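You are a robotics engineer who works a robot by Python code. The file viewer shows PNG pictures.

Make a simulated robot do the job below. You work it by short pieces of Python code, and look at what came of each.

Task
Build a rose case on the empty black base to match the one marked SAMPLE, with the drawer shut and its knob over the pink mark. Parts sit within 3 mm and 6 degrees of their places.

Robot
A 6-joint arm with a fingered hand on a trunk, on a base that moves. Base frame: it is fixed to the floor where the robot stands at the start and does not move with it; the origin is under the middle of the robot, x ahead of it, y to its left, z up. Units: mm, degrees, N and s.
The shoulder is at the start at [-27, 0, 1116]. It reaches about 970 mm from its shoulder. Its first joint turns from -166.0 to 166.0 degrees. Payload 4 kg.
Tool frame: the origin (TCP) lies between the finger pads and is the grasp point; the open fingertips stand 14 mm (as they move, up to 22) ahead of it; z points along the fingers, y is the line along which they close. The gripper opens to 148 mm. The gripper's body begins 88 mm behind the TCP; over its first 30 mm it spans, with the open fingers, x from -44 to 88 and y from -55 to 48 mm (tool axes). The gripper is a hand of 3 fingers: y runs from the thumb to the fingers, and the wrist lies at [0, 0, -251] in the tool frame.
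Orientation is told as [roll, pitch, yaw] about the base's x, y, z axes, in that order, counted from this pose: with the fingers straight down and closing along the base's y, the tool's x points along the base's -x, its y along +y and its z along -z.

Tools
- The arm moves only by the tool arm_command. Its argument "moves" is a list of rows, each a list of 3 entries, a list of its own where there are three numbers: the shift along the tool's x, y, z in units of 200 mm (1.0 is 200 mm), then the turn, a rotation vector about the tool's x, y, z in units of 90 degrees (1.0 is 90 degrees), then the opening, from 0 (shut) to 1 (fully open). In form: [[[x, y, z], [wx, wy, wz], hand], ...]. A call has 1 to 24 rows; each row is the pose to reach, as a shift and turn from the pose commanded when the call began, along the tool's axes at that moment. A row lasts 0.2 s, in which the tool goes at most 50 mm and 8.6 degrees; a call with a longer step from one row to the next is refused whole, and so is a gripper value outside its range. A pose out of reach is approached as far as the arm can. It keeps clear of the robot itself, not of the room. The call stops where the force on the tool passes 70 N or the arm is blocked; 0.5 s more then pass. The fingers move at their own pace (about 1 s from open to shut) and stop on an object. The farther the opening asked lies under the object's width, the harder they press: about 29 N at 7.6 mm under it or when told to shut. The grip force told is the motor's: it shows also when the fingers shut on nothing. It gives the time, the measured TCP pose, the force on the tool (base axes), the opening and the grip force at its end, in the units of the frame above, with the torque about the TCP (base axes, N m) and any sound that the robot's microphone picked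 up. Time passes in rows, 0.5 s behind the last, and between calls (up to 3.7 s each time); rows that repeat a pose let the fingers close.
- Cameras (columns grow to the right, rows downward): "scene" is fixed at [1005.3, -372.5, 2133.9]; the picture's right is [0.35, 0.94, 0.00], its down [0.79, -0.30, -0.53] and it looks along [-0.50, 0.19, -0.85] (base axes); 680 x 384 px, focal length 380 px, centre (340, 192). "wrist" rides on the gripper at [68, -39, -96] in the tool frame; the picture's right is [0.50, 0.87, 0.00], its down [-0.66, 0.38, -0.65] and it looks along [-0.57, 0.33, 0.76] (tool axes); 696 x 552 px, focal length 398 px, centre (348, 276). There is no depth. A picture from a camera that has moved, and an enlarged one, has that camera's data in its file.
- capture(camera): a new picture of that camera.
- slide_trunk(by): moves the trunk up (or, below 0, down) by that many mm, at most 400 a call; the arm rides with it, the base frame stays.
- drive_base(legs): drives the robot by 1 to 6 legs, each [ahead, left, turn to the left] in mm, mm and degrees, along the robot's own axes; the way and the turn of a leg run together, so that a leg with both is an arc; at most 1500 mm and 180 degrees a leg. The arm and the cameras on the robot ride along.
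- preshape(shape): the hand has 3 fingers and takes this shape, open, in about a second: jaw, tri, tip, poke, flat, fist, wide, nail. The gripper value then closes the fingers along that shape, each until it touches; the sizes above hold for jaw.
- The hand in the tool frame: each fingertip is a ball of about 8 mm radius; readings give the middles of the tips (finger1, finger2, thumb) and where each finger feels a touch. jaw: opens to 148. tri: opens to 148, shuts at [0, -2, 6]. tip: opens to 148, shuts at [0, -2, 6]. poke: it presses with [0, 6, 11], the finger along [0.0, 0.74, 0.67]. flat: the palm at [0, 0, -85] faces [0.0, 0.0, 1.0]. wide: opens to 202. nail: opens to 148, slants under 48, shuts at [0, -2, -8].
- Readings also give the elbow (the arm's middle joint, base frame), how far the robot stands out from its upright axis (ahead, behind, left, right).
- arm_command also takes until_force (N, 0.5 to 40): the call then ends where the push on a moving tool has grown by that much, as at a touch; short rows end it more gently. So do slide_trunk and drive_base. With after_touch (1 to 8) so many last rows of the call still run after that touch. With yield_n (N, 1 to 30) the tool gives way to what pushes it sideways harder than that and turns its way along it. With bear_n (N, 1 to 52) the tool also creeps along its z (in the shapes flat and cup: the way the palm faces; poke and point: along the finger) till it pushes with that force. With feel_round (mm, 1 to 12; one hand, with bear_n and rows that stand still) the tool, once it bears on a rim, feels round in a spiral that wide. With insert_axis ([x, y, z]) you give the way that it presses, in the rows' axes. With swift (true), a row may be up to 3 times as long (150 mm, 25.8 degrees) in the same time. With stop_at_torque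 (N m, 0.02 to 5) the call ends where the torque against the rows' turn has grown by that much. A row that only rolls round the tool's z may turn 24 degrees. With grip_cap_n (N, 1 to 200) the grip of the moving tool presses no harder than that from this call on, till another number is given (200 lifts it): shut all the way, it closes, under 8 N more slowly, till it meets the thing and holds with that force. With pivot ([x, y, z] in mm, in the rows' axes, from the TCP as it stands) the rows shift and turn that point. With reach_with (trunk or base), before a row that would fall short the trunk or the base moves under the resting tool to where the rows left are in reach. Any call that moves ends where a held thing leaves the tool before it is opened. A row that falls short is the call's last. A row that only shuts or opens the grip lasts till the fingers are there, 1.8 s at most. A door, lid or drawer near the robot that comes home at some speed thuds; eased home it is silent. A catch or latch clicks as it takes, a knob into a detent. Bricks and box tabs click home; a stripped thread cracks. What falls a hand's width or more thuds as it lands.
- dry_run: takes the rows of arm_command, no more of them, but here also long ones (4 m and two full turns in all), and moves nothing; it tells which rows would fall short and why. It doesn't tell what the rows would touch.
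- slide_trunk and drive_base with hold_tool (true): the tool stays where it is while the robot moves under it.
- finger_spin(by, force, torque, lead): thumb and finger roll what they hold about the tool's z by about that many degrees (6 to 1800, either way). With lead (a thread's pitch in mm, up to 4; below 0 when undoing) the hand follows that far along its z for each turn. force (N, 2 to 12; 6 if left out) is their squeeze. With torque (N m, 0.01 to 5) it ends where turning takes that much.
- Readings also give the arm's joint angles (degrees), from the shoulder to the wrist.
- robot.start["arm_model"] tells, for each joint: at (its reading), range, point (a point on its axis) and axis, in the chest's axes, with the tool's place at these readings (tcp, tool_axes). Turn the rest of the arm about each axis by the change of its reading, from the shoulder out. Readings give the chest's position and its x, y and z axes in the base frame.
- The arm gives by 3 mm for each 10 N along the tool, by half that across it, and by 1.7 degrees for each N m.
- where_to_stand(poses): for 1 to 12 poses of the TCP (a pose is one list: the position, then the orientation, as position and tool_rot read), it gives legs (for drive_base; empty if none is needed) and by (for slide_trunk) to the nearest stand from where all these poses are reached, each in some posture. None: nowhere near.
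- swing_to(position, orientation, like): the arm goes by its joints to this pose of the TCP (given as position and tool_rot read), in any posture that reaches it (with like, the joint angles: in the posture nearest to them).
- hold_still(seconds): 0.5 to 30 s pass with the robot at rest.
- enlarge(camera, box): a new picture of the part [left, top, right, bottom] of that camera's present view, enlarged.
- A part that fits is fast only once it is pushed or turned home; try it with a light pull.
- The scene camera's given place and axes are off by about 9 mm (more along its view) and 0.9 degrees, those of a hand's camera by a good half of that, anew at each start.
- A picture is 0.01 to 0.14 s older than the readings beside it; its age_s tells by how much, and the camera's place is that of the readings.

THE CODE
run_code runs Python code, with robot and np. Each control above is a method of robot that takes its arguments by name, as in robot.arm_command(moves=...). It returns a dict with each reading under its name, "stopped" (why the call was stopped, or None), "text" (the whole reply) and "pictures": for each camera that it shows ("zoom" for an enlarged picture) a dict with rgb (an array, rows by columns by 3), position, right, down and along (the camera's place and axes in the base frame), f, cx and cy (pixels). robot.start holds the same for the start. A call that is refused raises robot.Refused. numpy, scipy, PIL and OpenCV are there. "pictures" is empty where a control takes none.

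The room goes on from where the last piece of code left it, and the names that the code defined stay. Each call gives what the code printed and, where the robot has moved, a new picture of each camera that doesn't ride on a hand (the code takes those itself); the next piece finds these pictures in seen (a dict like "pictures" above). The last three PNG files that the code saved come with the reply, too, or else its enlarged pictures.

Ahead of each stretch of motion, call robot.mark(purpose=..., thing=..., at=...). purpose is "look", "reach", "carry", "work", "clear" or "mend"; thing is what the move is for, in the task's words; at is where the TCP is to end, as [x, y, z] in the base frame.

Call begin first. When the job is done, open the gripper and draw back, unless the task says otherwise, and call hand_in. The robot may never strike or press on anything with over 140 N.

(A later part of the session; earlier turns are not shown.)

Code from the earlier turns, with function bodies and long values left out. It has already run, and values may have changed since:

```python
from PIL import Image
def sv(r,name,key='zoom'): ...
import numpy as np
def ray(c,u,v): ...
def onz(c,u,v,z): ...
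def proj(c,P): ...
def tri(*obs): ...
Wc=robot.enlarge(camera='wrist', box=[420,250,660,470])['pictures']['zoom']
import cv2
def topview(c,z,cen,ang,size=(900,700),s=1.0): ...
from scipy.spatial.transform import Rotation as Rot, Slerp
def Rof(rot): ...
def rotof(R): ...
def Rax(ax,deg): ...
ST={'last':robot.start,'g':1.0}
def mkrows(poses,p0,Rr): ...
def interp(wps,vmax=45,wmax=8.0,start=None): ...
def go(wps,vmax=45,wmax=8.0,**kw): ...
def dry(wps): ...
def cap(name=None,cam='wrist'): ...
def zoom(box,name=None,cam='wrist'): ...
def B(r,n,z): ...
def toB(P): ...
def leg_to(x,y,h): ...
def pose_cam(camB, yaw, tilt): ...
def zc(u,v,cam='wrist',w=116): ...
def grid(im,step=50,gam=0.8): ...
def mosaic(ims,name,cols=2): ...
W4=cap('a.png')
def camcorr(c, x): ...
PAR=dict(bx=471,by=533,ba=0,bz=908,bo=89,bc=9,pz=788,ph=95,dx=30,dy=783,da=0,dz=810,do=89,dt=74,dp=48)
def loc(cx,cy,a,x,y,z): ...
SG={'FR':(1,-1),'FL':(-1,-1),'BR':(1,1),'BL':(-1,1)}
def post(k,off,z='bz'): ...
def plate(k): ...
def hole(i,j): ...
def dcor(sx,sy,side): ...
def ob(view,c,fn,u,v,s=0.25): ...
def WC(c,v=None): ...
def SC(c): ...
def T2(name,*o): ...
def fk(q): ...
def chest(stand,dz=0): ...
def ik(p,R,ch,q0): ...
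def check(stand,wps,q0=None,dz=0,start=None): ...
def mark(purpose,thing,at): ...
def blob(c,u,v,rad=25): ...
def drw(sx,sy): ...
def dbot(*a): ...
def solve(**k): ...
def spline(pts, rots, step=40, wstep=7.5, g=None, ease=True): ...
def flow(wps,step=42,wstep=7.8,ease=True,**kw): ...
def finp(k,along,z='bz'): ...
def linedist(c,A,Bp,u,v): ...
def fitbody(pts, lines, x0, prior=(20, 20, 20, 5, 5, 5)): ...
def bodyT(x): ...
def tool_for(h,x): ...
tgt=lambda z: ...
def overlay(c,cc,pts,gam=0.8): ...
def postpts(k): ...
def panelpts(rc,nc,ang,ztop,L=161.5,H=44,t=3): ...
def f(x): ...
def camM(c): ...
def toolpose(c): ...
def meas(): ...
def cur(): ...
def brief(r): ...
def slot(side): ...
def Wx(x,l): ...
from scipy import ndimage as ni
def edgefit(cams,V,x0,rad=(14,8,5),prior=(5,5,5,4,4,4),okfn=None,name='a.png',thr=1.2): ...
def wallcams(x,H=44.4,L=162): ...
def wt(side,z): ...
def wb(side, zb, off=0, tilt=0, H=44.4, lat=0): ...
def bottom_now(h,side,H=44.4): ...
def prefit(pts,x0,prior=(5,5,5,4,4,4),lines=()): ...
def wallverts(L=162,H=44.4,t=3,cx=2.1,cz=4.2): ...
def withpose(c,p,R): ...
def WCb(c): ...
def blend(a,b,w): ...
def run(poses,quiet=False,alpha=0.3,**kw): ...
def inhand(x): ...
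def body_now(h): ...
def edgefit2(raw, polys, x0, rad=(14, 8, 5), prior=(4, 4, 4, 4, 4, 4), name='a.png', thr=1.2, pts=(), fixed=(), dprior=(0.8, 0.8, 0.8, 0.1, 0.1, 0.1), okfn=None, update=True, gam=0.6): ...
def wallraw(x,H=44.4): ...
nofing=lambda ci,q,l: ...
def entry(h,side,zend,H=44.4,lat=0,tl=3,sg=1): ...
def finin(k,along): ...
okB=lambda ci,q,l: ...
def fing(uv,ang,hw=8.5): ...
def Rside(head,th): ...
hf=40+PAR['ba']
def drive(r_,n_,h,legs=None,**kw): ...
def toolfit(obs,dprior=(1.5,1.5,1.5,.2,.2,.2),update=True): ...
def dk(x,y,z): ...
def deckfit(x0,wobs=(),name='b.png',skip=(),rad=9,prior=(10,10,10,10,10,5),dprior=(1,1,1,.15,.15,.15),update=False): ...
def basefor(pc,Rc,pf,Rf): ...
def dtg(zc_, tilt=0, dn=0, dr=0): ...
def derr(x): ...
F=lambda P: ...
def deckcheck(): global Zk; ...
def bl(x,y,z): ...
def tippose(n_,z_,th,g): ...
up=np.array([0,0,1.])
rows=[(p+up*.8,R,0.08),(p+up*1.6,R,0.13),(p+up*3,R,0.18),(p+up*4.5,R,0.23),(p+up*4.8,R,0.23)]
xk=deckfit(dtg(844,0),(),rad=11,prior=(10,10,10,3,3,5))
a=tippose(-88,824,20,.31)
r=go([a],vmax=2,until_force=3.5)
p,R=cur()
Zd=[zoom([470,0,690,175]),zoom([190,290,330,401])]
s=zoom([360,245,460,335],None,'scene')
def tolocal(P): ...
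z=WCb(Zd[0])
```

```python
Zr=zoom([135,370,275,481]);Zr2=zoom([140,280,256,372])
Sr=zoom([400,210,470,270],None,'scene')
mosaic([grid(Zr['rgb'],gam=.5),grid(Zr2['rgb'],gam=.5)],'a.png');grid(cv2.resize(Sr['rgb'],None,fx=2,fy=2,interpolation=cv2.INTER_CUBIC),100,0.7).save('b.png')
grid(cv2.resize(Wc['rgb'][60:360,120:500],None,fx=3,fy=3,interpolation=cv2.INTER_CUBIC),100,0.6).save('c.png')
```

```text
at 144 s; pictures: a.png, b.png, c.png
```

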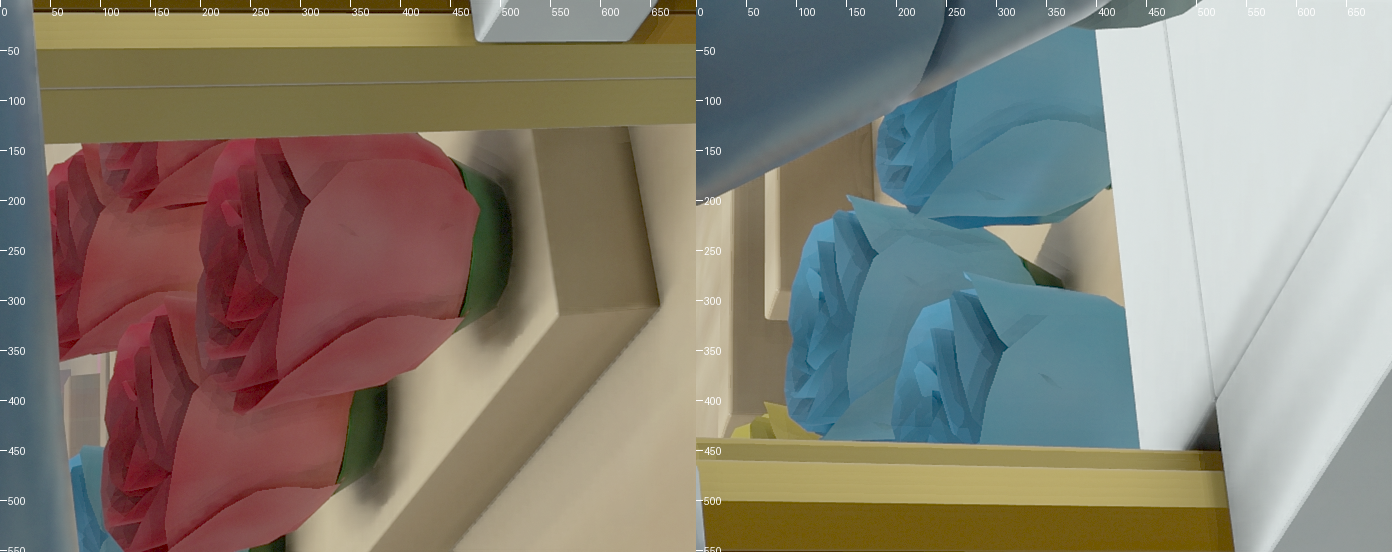

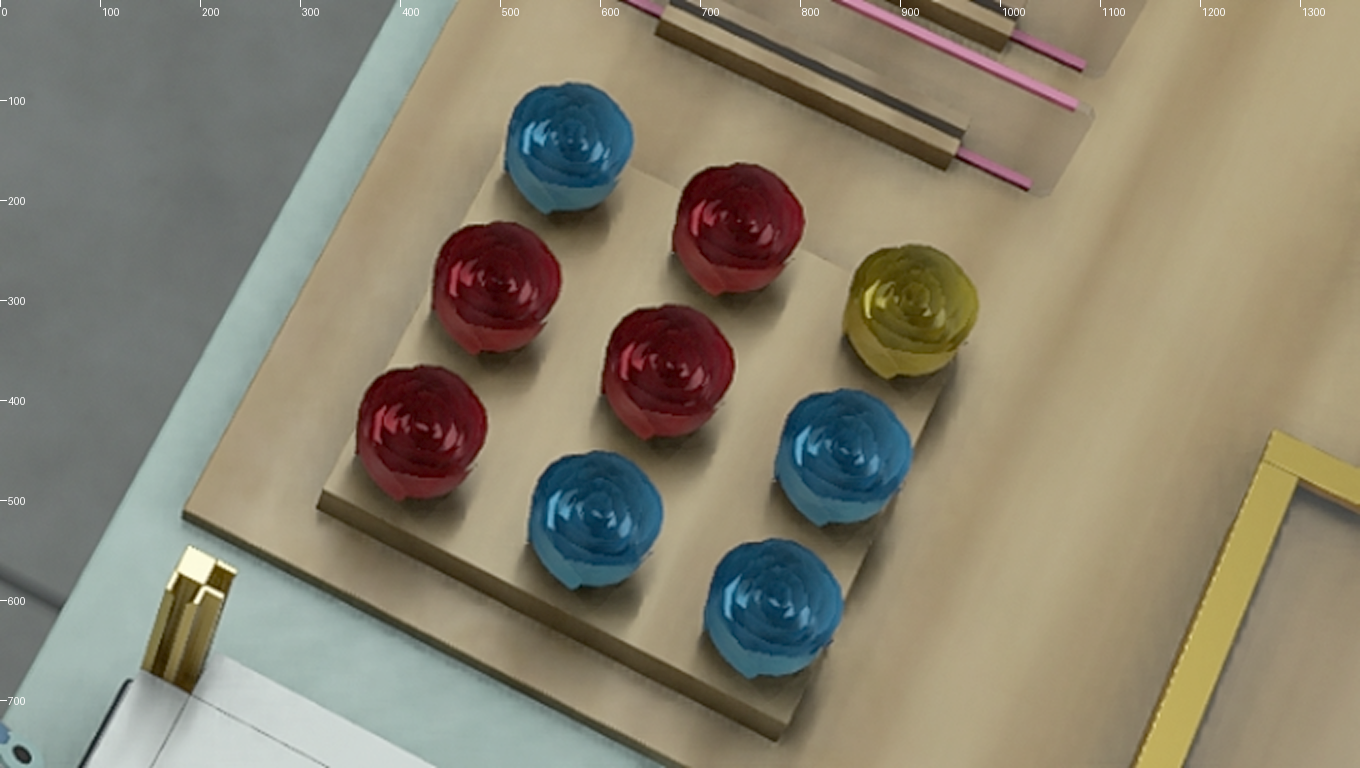

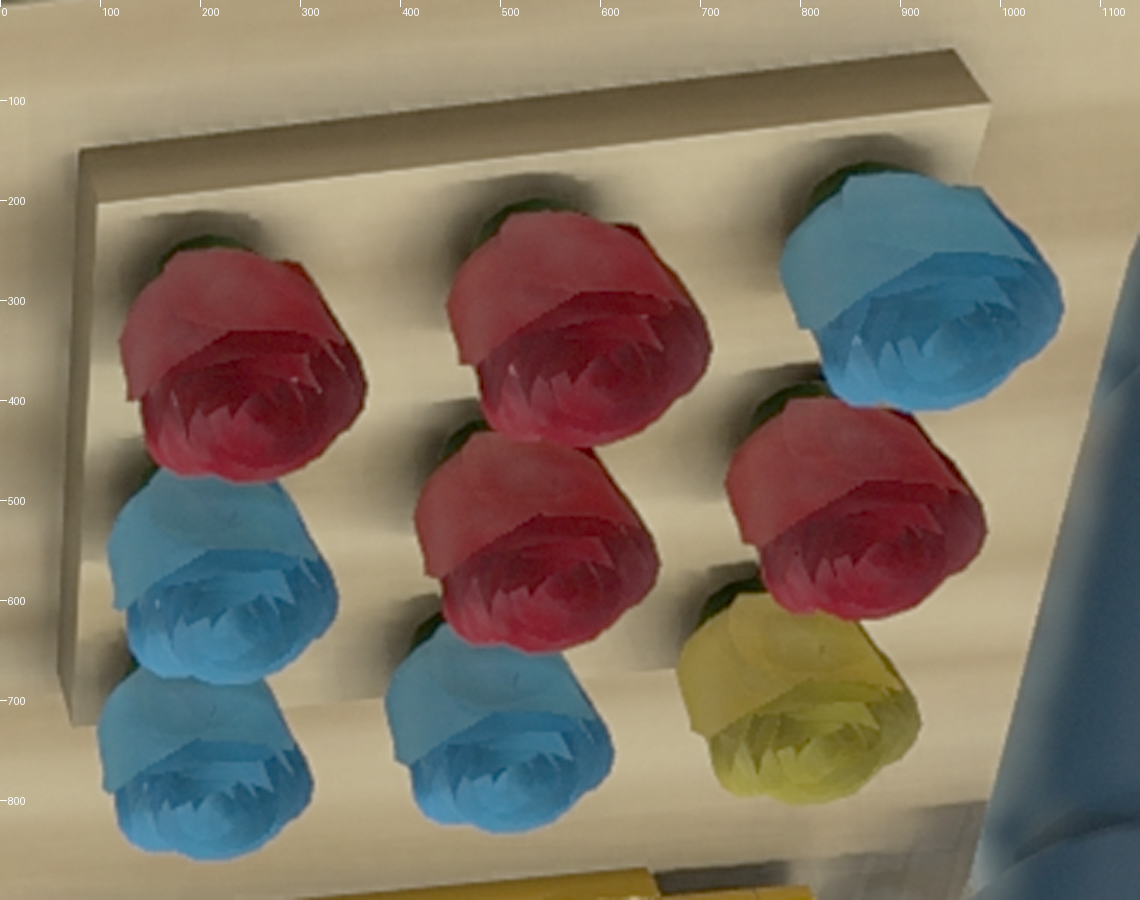

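```python
sr=SC(Sr);zr=WCb(Zr);wc=WC(Wc,'W0');w4=WC(W4,'W4')
wcuv=lambda u,v:(u/3+120,v/3+60)
FRt=T2('FR top',(sr,161,244),(zr,558,316),(wc,*wcuv(97,203)));FRb=T2('FR bottom',(sr,158.5,254),(zr,661,309),(wc,*wcuv(79,150)))
BRt=T2('BR top',(sr,395,362),(wc,*wcuv(73,725)));print('FL top',toB(onz(wc,*wcuv(990,103),FRt[2])))
sc={(-1,-1):(571,140),(-1,0):(742,222),(-1,1):(914,300),(0,-1):(498,283),(0,0):(672,365),(0,1):(847,449),(1,-1):(422,428),(1,0):(600,513),(1,1):(777,603)}
for k,uv in {(-1,-1):(216,38),(-1,0):(234,135),(-1,1):(243,213),(0,0):(146,136),(0,1):(165,211)}.items(): T2(k,(sr,sc[k][0]/2,sc[k][1]/2),(w4,*uv))
# side view: heights on the front-right rose
ax=B(250,487,0)
for nm,uv in [('top',(232,270)),('sepal bottom near',(512,250)),('petal base near',(475,250)),('side',(370,388)),('side top',(238,410)),('sepal side',(463,333)),('sepal side2',(452,157))]:
    p_,d_=ray(zr,*uv);t_=((ax-p_)[:2]@d_[:2])/(d_[:2]@d_[:2]);print(nm,toB(p_+d_*t_))
```

```text
FR top [270.93 470.49 802.4 ] [0.2, 0.1, 0.1]
FR bottom [270.62 470.88 787.86] [0.3, 0.6, 0.5]
BR top [274.36 620.35 802.12] [0.0, 0.0]
FL top [121.67 474.59 802.4 ]
(-1, -1) [140.91 492.74 831.9 ] [0.6, 0.6]
(-1, 0) [140.63 548.76 828.36] [0.9, 0.9]
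(-1, 1) [142.67 603.96 831.47] [0.6, 0.6]
(0, 0) [197.92 547.71 831.35] [0.3, 0.3]
(0, 1) [199.59 602.42 831.68] [1.1, 1.1]
top [251.28 489.61 837.28]
sepal bottom near [251.35 489.75 798.81]
petal base near [251.5  490.05 804.27]
side [244.77 474.67 818.51]
side top [244.43 473.72 835.55]
sepal side [246.93 480.16 805.72]
sepal side2 [257.8  501.2  808.32]
at 144 s; pictures: none, as the robot has not moved
```

```python
import itertools
HC=np.array([198.1,547.7]);HA=-1.5;HP=55.8;HZ=802.3
for k in sc: print(k,toB(onz(sr,sc[k][0]/2,sc[k][1]/2,831.5))[:2]-toB(loc(*HC,HA,k[0]*HP,k[1]*HP,0))[:2],end='; ')
col={(-1,-1):'b',(-1,0):'r',(-1,1):'y',(0,-1):'r',(0,0):'r',(0,1):'b',(1,-1):'r',(1,0):'b',(1,1):'b'}
tcol=lambda k:'y' if k==(0,0) else 'b' if k[0]*k[1] else 'r'
def clear(k,others,pitch,yaw,R_,posts=False):
    m=99
    for a in np.radians(yaw-40+1.5+np.array([0,120,240])):
        e=np.array([np.cos(a),np.sin(a)])
        for rr,h in[(R_,22),(R_+7,29),(R_+13,37),(R_+21,51),(R_+28,66)]:
            q=np.array(k)*pitch+e*rr
            for o in others:
                d=np.linalg.norm(q-np.array(o)*pitch)-18.5;m=min(m,np.hypot(max(d,0),max(h-36,0))-10)
            if posts:
                d=np.linalg.norm(np.maximum(np.maximum(75.8-abs(q),abs(q)-90.5),0));m=min(m,np.hypot(d,max(h-56,0))-10)
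    return m
yaws=np.arange(-96.5,24,7.5)
from functools import lru_cache
@lru_cache(None)
def opts(k,others,src): return [y for y in yaws if clear(k,others,HP if src else 50,y,31 if src else 28,not src)>=3.0]
@lru_cache(None)
def best(S,T,y0):
    if not S: return 0,()
    b=(1e9,())
    for s_ in S:
        for t_ in col:
            if t_ in T or tcol(t_)!=col[s_]: continue
            S2=S-{s_};o1=opts(s_,S2,True);o2=opts(t_,T,False)
            if not o1 or not o2: continue
            y1,y2=min(itertools.product(o1,o2),key=lambda v:abs(v[0]-y0)+abs(v[1]-v[0])+.1*abs(v[1]+36.5))
            c_,rest=best(S2,T|{t_},y2);c_+=abs(y1-y0)+abs(y2-y1)
            if c_<b[0]: b=(c_,((s_,t_,y1,y2),)+rest)
    return b
cst,PLAN=best(frozenset(col),frozenset(),-36.5);print(cst)
S_=set(col);T_=set()
for s_,t_,y1,y2 in PLAN:
    S_.remove(s_);print(s_,col[s_],t_,y1,y2,round(clear(s_,S_,HP,y1,31),1),round(clear(t_,T_,50,y2,28,True),1));T_.add(t_)
```

```text
(-1, -1) [-0.27 -0.05]; (-1, 0) [-0.12  0.38]; (-1, 1) [-1.43 -0.49]; (0, -1) [0.67 0.07]; (0, 0) [-0.2   0.31]; (0, 1) [-0.6  -0.08]; (1, -1) [ 0.63 -0.28]; (1, 0) [-0.45  0.35]; (1, 1) [0.08 0.15]; 1000000000.0
at 144 s; pictures: none, as the robot has not moved
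```

```python
for thr in (6,4,2.4,2.0,1.0):
    @lru_cache(None)
    def opts(k,others,src): return [y for y in yaws if clear(k,others,HP if src else 50,y,30 if src else 27,not src)>=thr]
    best.cache_clear();cst,PLAN=best(frozenset(col),frozenset(),-36.5);print(thr,cst)
    if cst<1e8: break
S_=set(col);T_=set()
for s_,t_,y1,y2 in PLAN:
    S_.remove(s_);print(s_,col[s_],t_,y1,y2,round(clear(s_,S_,HP,y1,30),1),round(clear(t_,T_,50,y2,27,True),1));T_.add(t_)
```

```text
6 1000000000.0
4 1000000000.0
2.4 1000000000.0
2.0 30.0
(-1, -1) b (1, -1) -36.5 -36.5 7.4 4.6
(0, -1) r (0, -1) -36.5 -36.5 7.4 6.9
(1, -1) r (1, 0) -36.5 -6.5 11.0 6.9
(-1, 1) y (0, 0) -6.5 -6.5 7.4 2.3
(0, 1) b (-1, -1) -6.5 -6.5 7.4 4.6
(-1, 0) r (-1, 0) -6.5 -6.5 11.0 2.3
(1, 1) b (1, 1) -6.5 -6.5 11.0 4.6
(0, 0) r (0, 1) -6.5 -6.5 11.0 2.3
(1, 0) b (-1, 1) -6.5 -6.5 99 2.3
at 144 s; pictures: none, as the robot has not moved
```

```python
p,R=cur();st=ST['stand'];dh=40-st[2]
def relpose(pB_,R_,stand_new):
    # pose to hold now so that it is (pB_,R_) once the base stands at stand_new
    Rz=Rax([0,0,1],st[2]-stand_new[2]);return B(st[0],st[1],0)+Rz@(pB_-B(stand_new[0],stand_new[1],0)),Rz@R_
NS=(190,140,40)
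pe,Re=relpose(B(150,520,975),Rof([0,0,-36.5]),NS);print(toB(pe),rotof(Re))
Rmid=Slerp([0,1],Rot.from_matrix([R,Re]))(0.3).as_matrix()
wps=[(bl(0,-135,846),R,0.31),(bl(0,-190,915),Rmid,0.31),(pe,Re,0.31)]
check(st,[w[:2] for w in wps],start=(p,R))
rows=spline([p]+[w[0] for w in wps],[R]+[w[1] for w in wps],40,7.5,[.31]*4)
q=ST['last']['joint angles'];ch=chest(st)
for p_,R_,g_ in rows:
    q,e=ik(p_,R_,ch,q);print(toB(p_).round(0),q.round(0),round(e,1))
```

```text
[434.52 167.18 975.  ] [0.  0.  7.6]
[446. 402. 846.] [  -5.   52.    0.  117. -129.   68.   -3.] err 0.0
[445. 347. 915.] [-12.  35.   0. 113. -85.  54.  -8.] err 0.0
[435. 167. 975.] [ -6.  10.   0. 121.  -1.  41.  -7.] err 0.0
[447. 428. 842.] [  -2.   53.    0.  113. -131.   67.   -5.] 0.0
[446. 400. 847.] [  -5.   51.    0.  117. -128.   68.   -3.] 0.0
[446. 385. 856.] [  -7.   49.    0.  117. -120.   65.   -2.] 0.0
[446. 375. 870.] [  -9.   45.    0.  117. -112.   62.   -2.] 0.0
[446. 367. 885.] [ -10.   42.    0.  116. -104.   59.   -3.] 0.0
[445. 360. 900.] [-11.  39.   0. 115. -96.  57.  -5.] 0.0
[445. 351. 912.] [-11.  36.   0. 114. -88.  55.  -7.] 0.0
[445. 339. 920.] [-12.  34.   0. 112. -80.  54.  -9.] 0.0
[444. 328. 927.] [-12.  32.   0. 111. -72.  53. -10.] 0.0
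[444. 315. 934.] [-12.  30.   0. 110. -65.  53. -11.] 0.0
[443. 303. 940.] [-12.  28.   0. 110. -58.  52. -11.] 0.0
[442. 289. 947.] [-12.  26.   0. 109. -51.  52. -12.] 0.0
[442. 276. 953.] [-11.  24.   0. 109. -44.  52. -12.] 0.0
[441. 262. 958.] [-10.  22.   0. 109. -38.  51. -11.] 0.0
[440. 248. 963.] [-10.  20.   0. 110. -32.  51. -11.] 0.0
[439. 233. 967.] [ -9.  18.   0. 111. -26.  50. -10.] 0.0
[438. 217. 970.] [ -8.  16.   0. 113. -20.  48.  -9.] 0.0
[437. 202. 973.] [ -7.  14.   0. 115. -14.  47.  -8.] 0.0
[436. 186. 974.] [ -6.  12.   0. 117.  -8.  44.  -7.] 0.0
[435. 173. 975.] [ -6.  11.   0. 120.  -3.  42.  -7.] 0.0
[435. 167. 975.] [ -6.  10.   0. 121.  -1.  41.  -7.] 0.0
at 144 s; pictures: none, as the robot has not moved
```

```python
mark('clear','drawer',pe)
r=run(rows)
mark('reach','blue rose',B(150,520,975))
if not r['stopped']: r=drive(*NS)
W18=cap('a.png')
```

```text
track err [-0.96  1.11  0.19] [ 0.23 -0.23 -0.25]
t 149.0 B [433.8 168.  975. ] rot [-0.1, -0.3, 7.4] F [ 0.9  0.2 -0.6] T [ 0.01  0.02 -0.03] w 45.3 ff 0.1 J [-6.0, 10.0, 0.0, 120.7, -1.8, 41.3, -6.1] 
t 153.5 B [155.8 520.6 975.3] rot [-0.2, -0.3, -37.0] F [ 0.3 -0.5 -0.8] T [-0.   -0.05 -0.02] w 45.3 ff 0.0 J [-6.0, 10.0, 0.0, 120.7, -1.7, 41.4, -6.2] 
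stand (191.20456639694302, 141.37048415053613, 39.8) [434.0, 283.0, 331.0, 260.0]
at 154 s; pictures: scene, a.png
```

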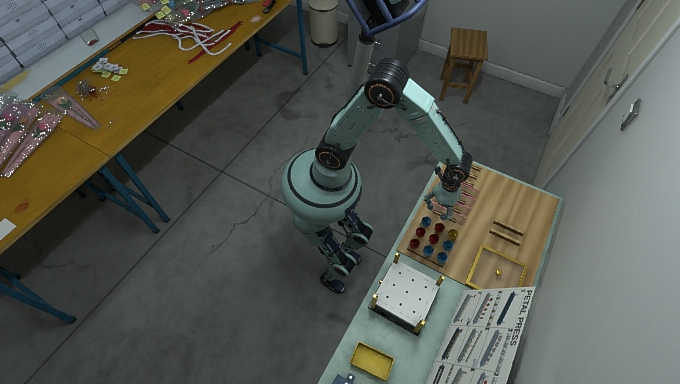

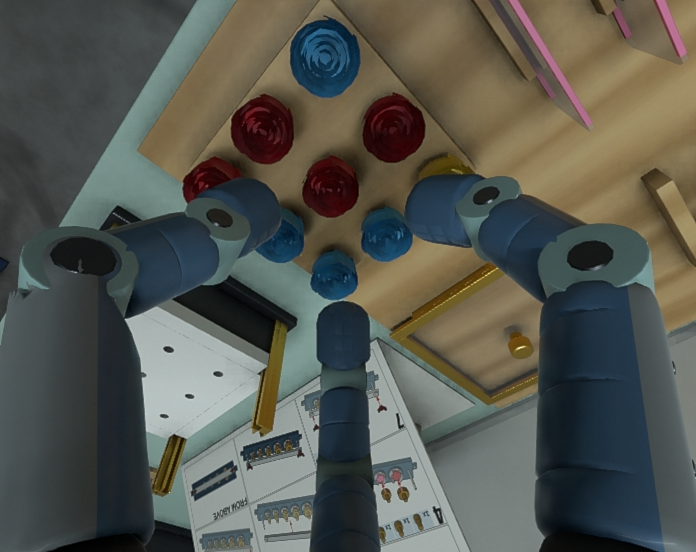

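```python
def ring(c0,rad,z,n=24): return [np.array([c0[0]+rad*np.cos(a),c0[1]+rad*np.sin(a),z]) for a in np.linspace(0,2*np.pi,n,endpoint=False)]
def srcP(k,z=0): return loc(*HC,HA,k[0]*HP,k[1]*HP,z)
Zr=[zc(325,55),zc(262,128),zc(394,128),zc(331,186)]
P=sum([ring(srcP(k),17.5,832)+ring(srcP(k),17.5,815,12)+[srcP(k,835),srcP(k,830)] for k in col],[])
mosaic([overlay(z,WCb(z),P,.6) for z in Zr],'a.png')
xk=deckfit(dtg(844,0),(),rad=11,prior=(10,10,.7,.2,.2,5));print(derr(xk))
```

```text
deck [448.96 537.15 850.75  -0.04   0.    88.05] tool corr [0. 0. 0. 0. 0. 0.] res [-0.3  0.1 -0.2 -0.1 -0.1 -0.2 -0.2  0.3  0.2 -0.2  0.2 -0.2  0.2  0.2
 -0.  -0.   0.2  0. ]
[ -0.64   0.49 843.89  -0.04   0.    -0.58]
at 154 s; pictures: a.png, b.png
```

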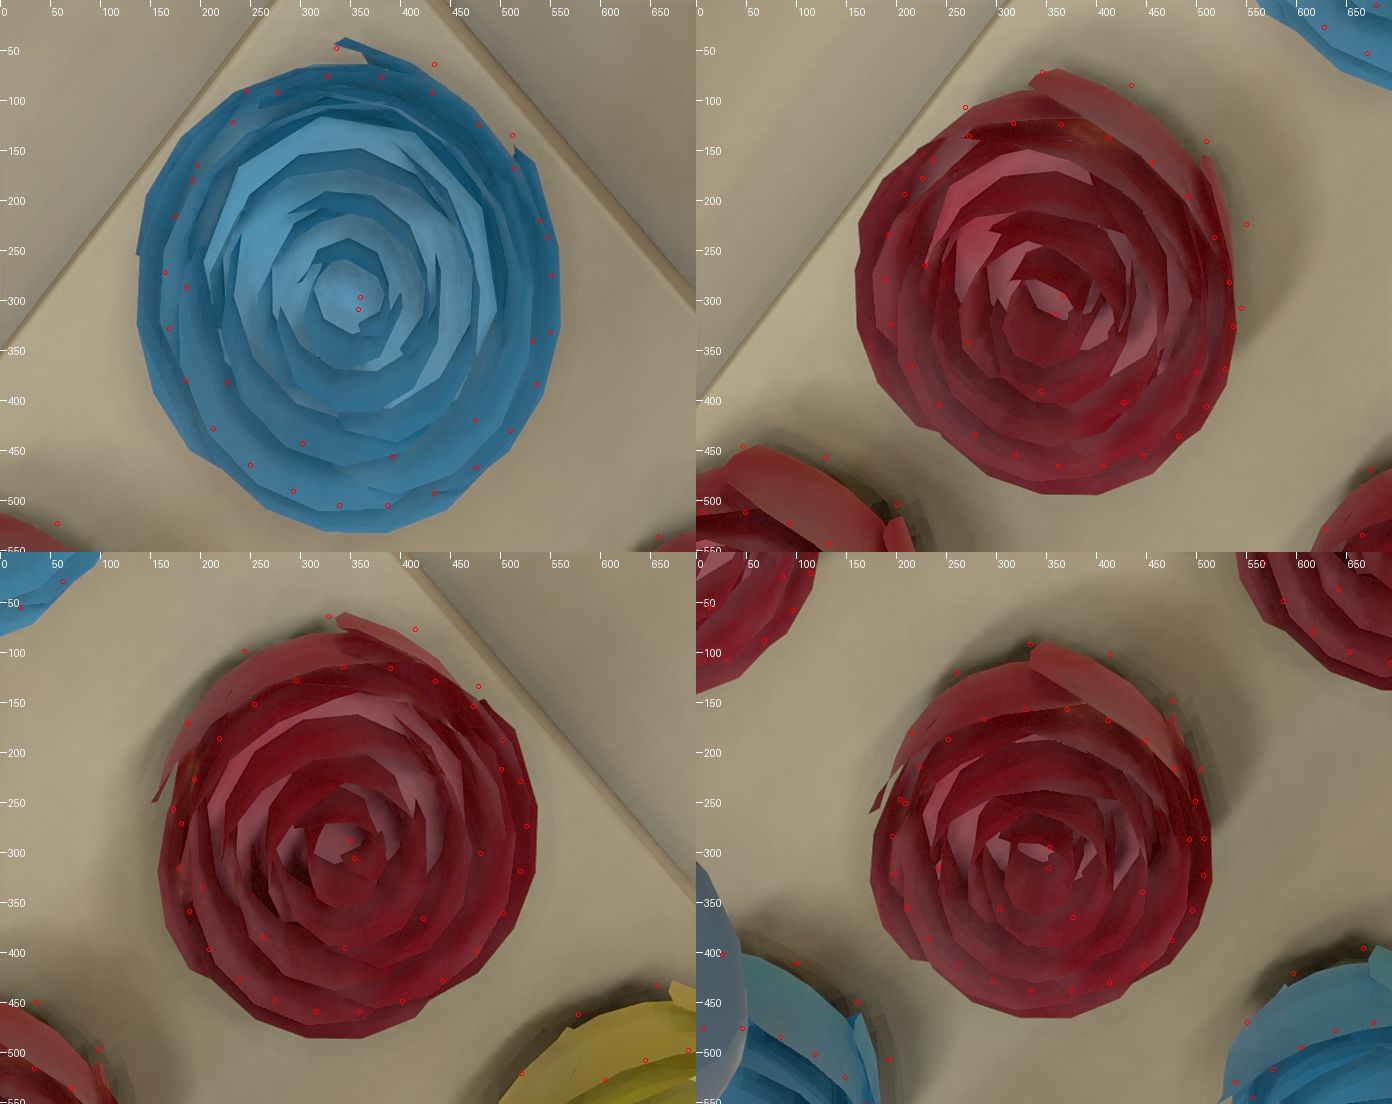

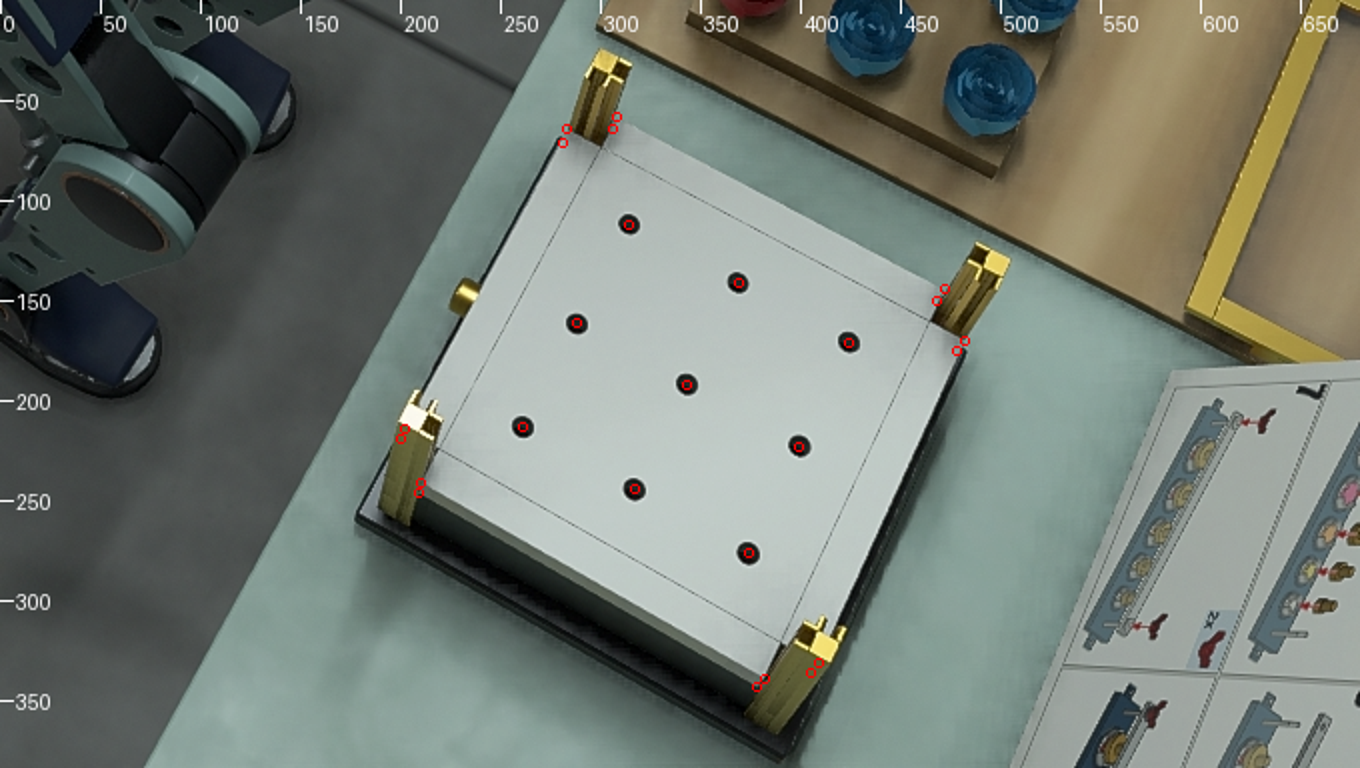

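```python
DK=np.array([449.0,537.15,-1.95,850.75])
def dstP(k,z=0): return loc(DK[0],DK[1],DK[2],k[0]*PAR['dp'],k[1]*PAR['dp'],z)
HC=HC+np.array([0.2,-0.5])
s_,t_,y1,y2=PLAN[0];R1=Rof([0,0,y1]);pg=srcP(s_,830)
mark('reach','blue rose',pg)
r=flow([(pg+[0,0,45],R1,0.33),(pg,R1,0.33)],step=28)
Za=zoom([228,150,468,340]);
r=run([(pg,R1,0.0)]*5,grip_cap_n=6);print(r['fingertips'],np.mean(r['fingertips'],0))
Zb=zoom([228,150,468,340])
P=ring(srcP(s_),19,834)+[srcP(s_,835),srcP(s_,830)]
mosaic([overlay(z,WCb(z),P,.6) for z in (Za,Zb)],'a.png')
```

```text
track err [ 0.45 -0.06 -0.86] [ 0.26 -0.07 -0.11]
t 155.5 B [141.4 493.2 828.1] rot [0.2, -0.1, -36.6] F [0.7 1.4 0.1] T [-0.01 -0.03  0.03] w 47.1 ff 0.0 J [-8.2, 27.1, 0.0, 128.4, -4.5, 16.3, -1.3] 
  track err [ 0.3  -0.05 -0.76] [ 0.28 -0.12 -0.1 ]
t 156.7 B [141.3 493.2 828.2] rot [0.2, -0.2, -36.6] F [ 0.1 -0.1  0.6] T [-0.03 -0.04 -0.04] w 29.8 ff 6.0 J [-8.2, 27.1, 0.0, 128.4, -4.6, 16.3, -1.3] 
    {'touch': [[17.4, 10.1, 5.5], [-15.1, 8.2, 6.0], [-0.1, -15.4, 5.6]]}
[[22.5, 11.9, 6.2], [-20.5, 12.8, 6.2], [0.0, -21.0, 5.7]] [0.67 1.23 6.03]
at 157 s; pictures: scene, a.png
```

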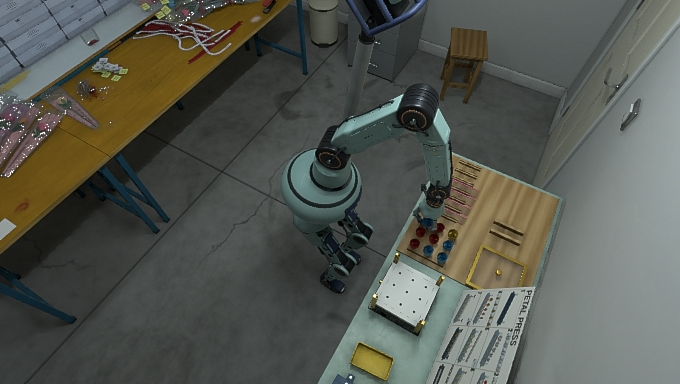

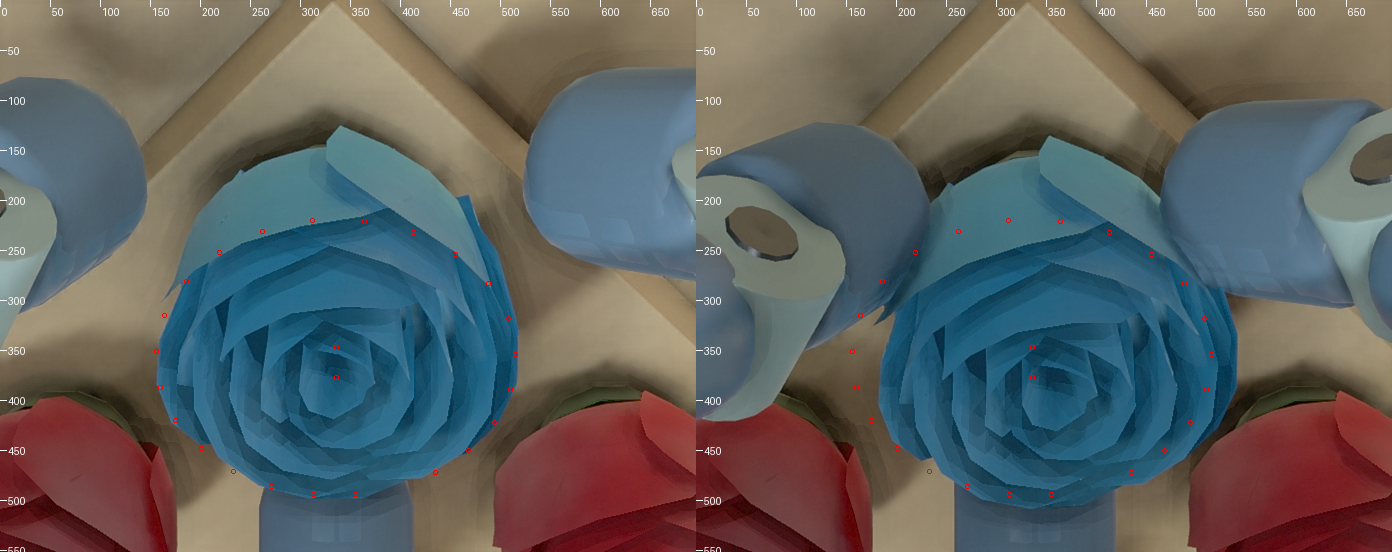

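```python
p,R=cur();stem=R.T@(srcP(s_,HZ-12)-p);print('stem tip in tool',stem)
R2=Rof([0,0,y2]);ph=dstP(t_,DK[3]+30)-R2@stem
mark('carry','blue rose',dstP(t_,DK[3]-12)-R2@stem)
r=run(interp([(p+[0,0,20],R,0)],10)+spline([p+[0,0,20],p+[12,0,75],B(300,490,965),B(440,488,962),ph],[R,R,R2,R2,R2],42,7,[0]*5));print(r['fingertips'],np.mean(r['fingertips'],0))
Zc=zoom([228,150,468,340]);c=cap()
Pd=[dstP(k,DK[3]) for k in col]
mosaic([grid(Zb['rgb'],gam=.6),overlay(Zc,WCb(Zc),Pd,.6),overlay(c,WCb(c),Pd,.8)],'a.png')
s=zoom([360,245,460,335],None,'scene');overlay(s,SC(s),Pd,.9).resize((1360,768),Image.BICUBIC).save('b.png')
```

```text
stem tip in tool [ 0.12 -0.01 39.47]
  track err [ 0.02 -0.37  1.72] [-0.34  0.17  0.02]
t 160.1 B [497.3 485.  921.1] rot [-0.3, 0.3, -36.5] F [-0.4  0.7  0. ] T [ 0.01 -0.01  0.01] w 29.8 ff 6.0 J [39.8, 25.9, 0.0, 108.1, 7.9, 40.5, -59.5] 
    {'touch': [[16.0, 9.7, 5.1], [-15.5, 8.6, 6.4], [-0.4, -16.7, 7.4]]}
[[20.5, 12.6, 6.6], [-20.4, 11.1, 5.4], [0.2, -21.3, 6.4]] [0.1  0.8  6.13]
at 160 s; pictures: scene, a.png, b.png
```

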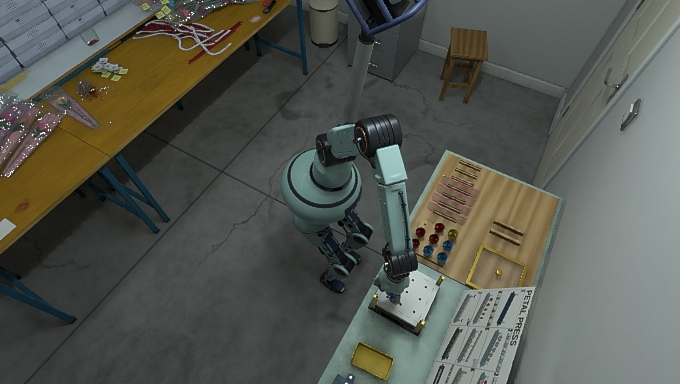

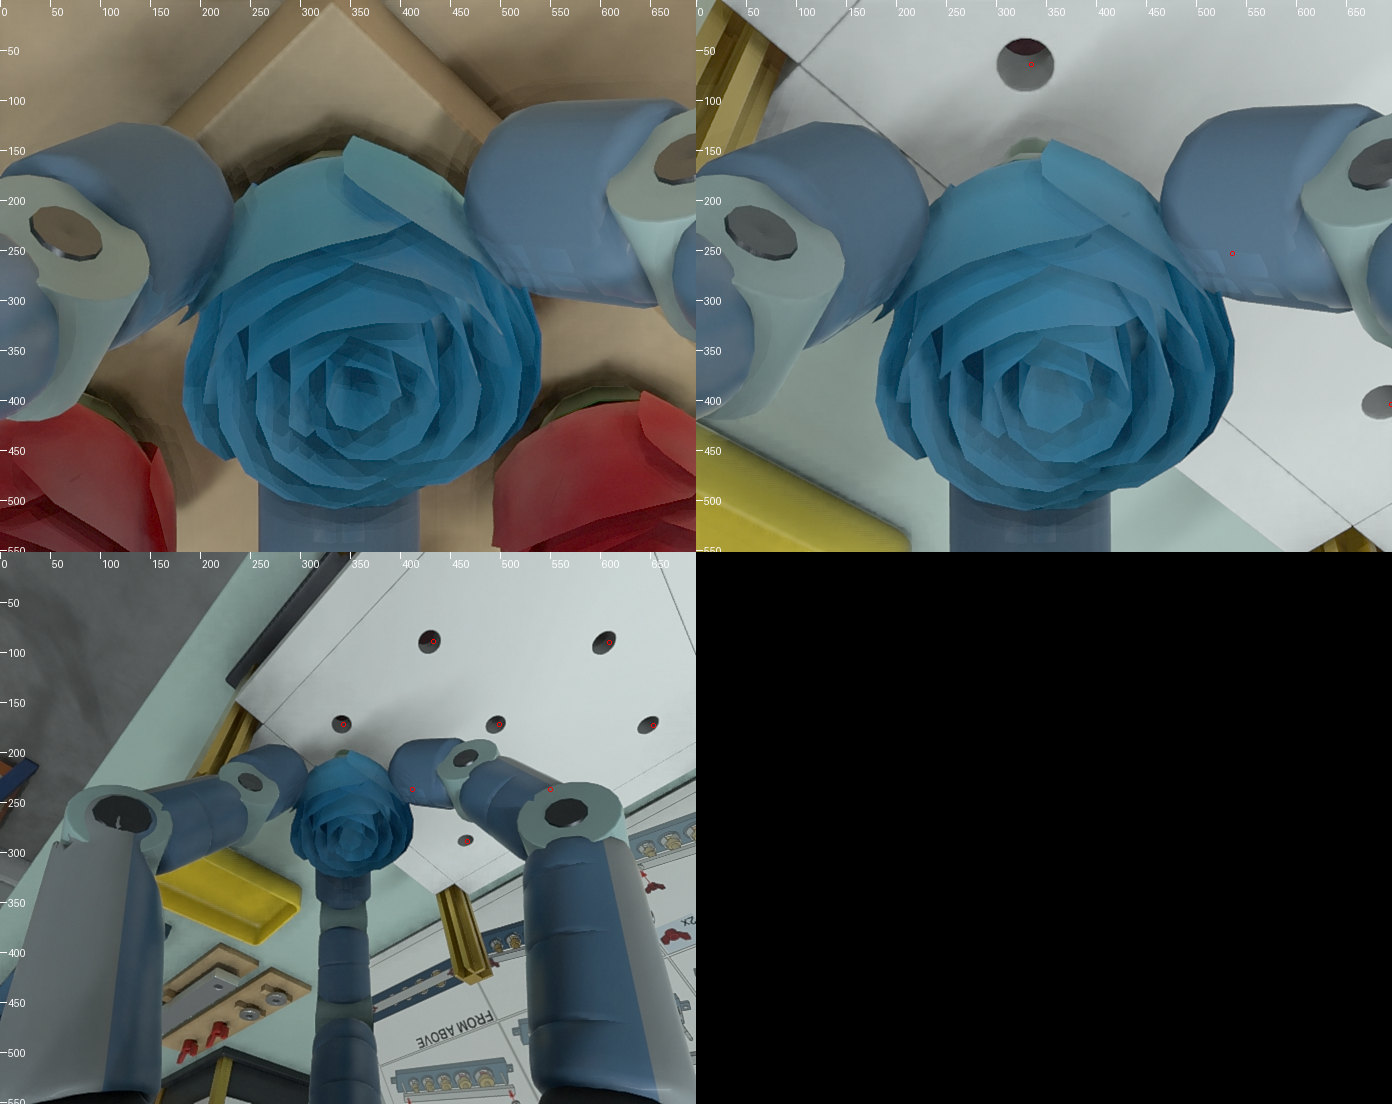

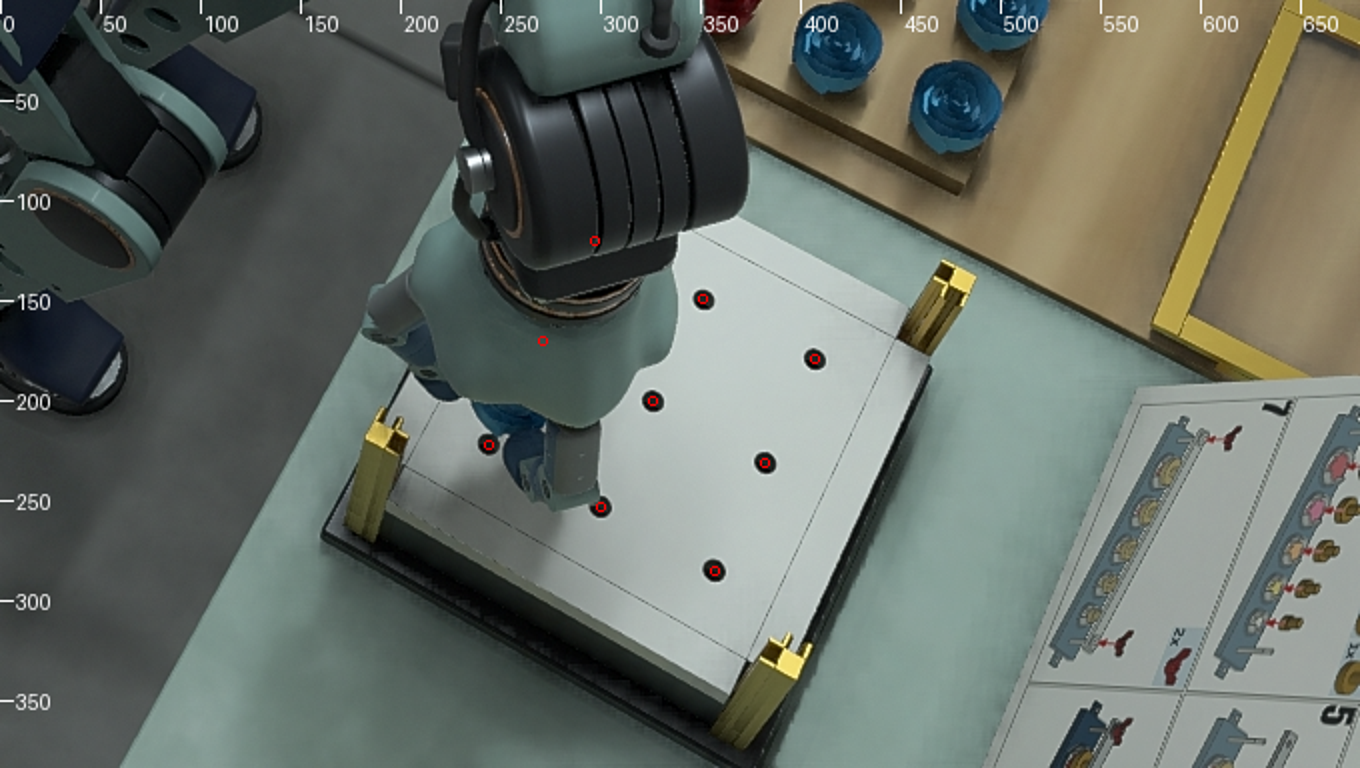

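```python
def holeblob(c,uv,rad):
    g=ni.gaussian_filter(c['rgb'].astype(float).mean(2),0.8);u,v=int(uv[0]),int(uv[1]);H,W=g.shape
    if u-rad<0 or v-rad<0 or u+rad>W or v+rad>H: return None
    s=g[v-rad:v+rad,u-rad:u+rad];col_=c['rgb'][v-rad:v+rad,u-rad:u+rad].astype(float)
    b=np.r_[s[0],s[-1],s[:,0],s[:,-1]];bc=np.concatenate([col_[0],col_[-1],col_[:,0],col_[:,-1]])
    if b.min()<0.62*np.median(b) or np.percentile(np.ptp(bc,axis=1),97)>32: return None
    m=ni.binary_fill_holes(s<np.median(b)*0.83);l,n=ni.label(m)
    if n==0: return None
    k=np.argmax(ni.sum(m,l,range(1,n+1)))+1;yy,xx=np.nonzero(l==k)
    if xx.min()==0 or yy.min()==0 or xx.max()==2*rad-1 or yy.max()==2*rad-1 or len(xx)<0.1*rad*rad: return None
    return np.array([xx.mean()+u-rad+.5,yy.mean()+v-rad+.5])
def deckfix(free):
    w=WCb(cap());obs=[]
    for k in free:
        P=dstP(k,DK[3]);uv=proj(w,P)
        if not(18<uv[0]<678 and 18<uv[1]<534): continue
        z=zc(*uv,w=174);zz=WCb(z);d=(P-zz['position'])@zz['along'];b=holeblob(z,proj(zz,P),int(8.5*zz['f']/d))
        if b is not None: obs.append((z,P,b))
    print('holes used',len(obs))
    if obs: toolfit(obs,dprior=(1.3,1.3,1.0,.15,.15,.15))
    return len(obs)
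cT=WC(withpose(Zc,np.zeros(3),np.eye(3)))
for zt in (36,39.5,43): print(zt,proj(cT,[0,0,zt]),proj(cT,[2.6,-1.5,zt]))
n=deckfix(list(col))
```

```text
36 [334.88 176.72] [334.75 156.78]
39.5 [334.83 163.41] [334.7  143.65]
43 [334.79 150.56] [334.65 130.97]
holes used 4
toolfit [-1.09  0.24  1.45  0.03  0.09 -0.05] res [ 0.8  0.3 -0.1 -0.1 -0.1  0.1 -0.5 -0.2] [496.22 485.74 922.19]
at 160 s; pictures: 414_zoom.png, 415_zoom.png, 416_zoom.png
```

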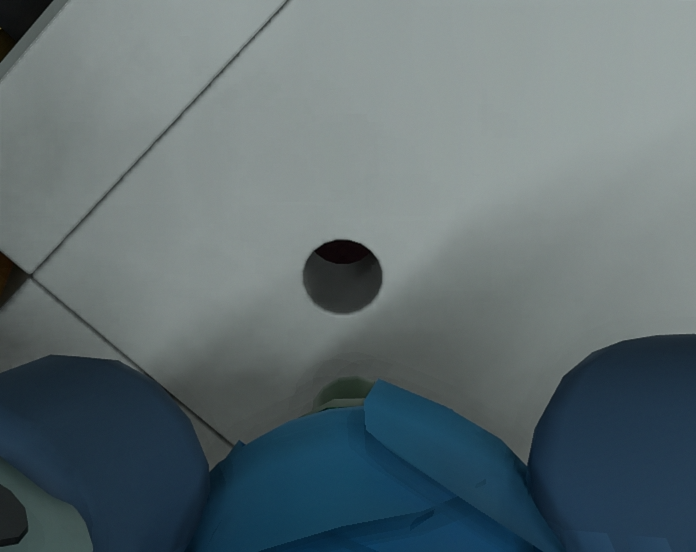

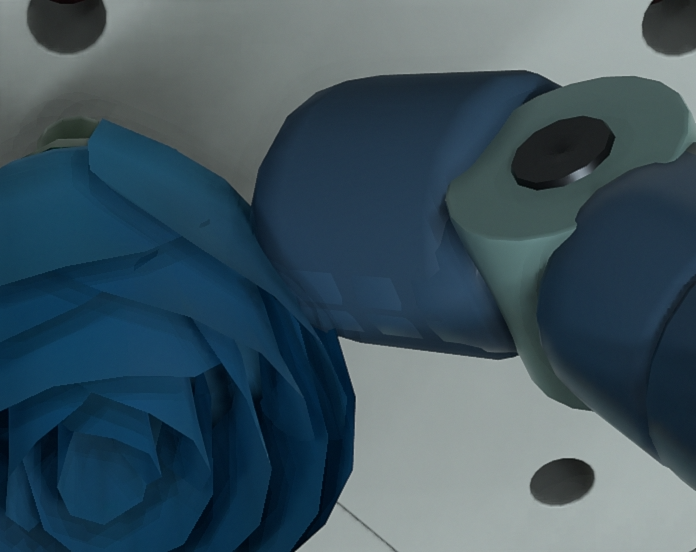

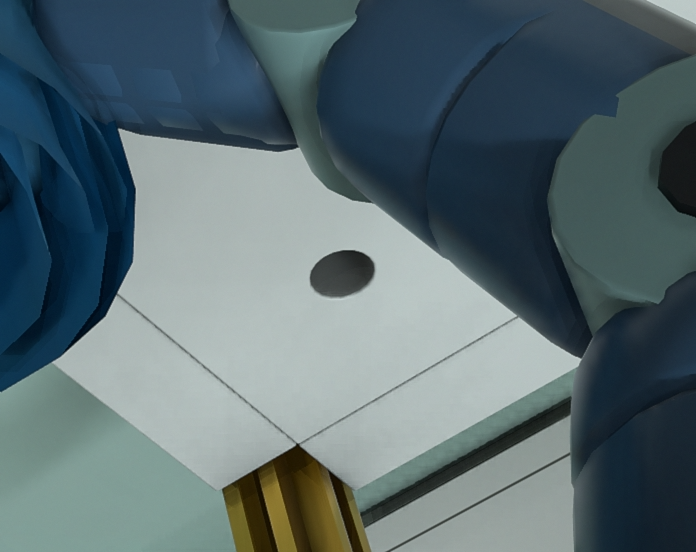

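```python
stem=np.array([0.2,-0.3,39.5])
pl=dstP(t_,DK[3]-12)-R2@stem
r=go([(pl+[0,0,17],R2,0)],vmax=14,quiet=True)
r=go([(pl-[0,0,2.5],R2,0)],vmax=5,until_force=2.5);print('seat z',pl[2],'now',cur()[0][2])
Zd_=zoom([228,150,468,340]);mosaic([grid(Zc['rgb'],gam=.6),grid(Zd_['rgb'],gam=.6)],'a.png')
```

```text
t 162.4 B [500.4 486.2 876.2] rot [0.5, -0.2, -36.6] F [0.7 0.3 0.1] T [-0.02 -0.02 -0.04] w 31.2 ff 6.3 J [39.5, 30.7, 0.0, 109.1, 9.5, 33.9, -61.0] STOP stopped in row 4: the force on the tool changed by as much as was asked; the commanded pose now lies on the row's line, as far along as the tool got
    {'touch': [[17.0, 8.4, 5.3], [-14.9, 9.0, 4.2], [-0.8, -16.5, 5.8]]}
seat z 878.25 now 876.848321458406
at 162 s; pictures: scene, a.png
```

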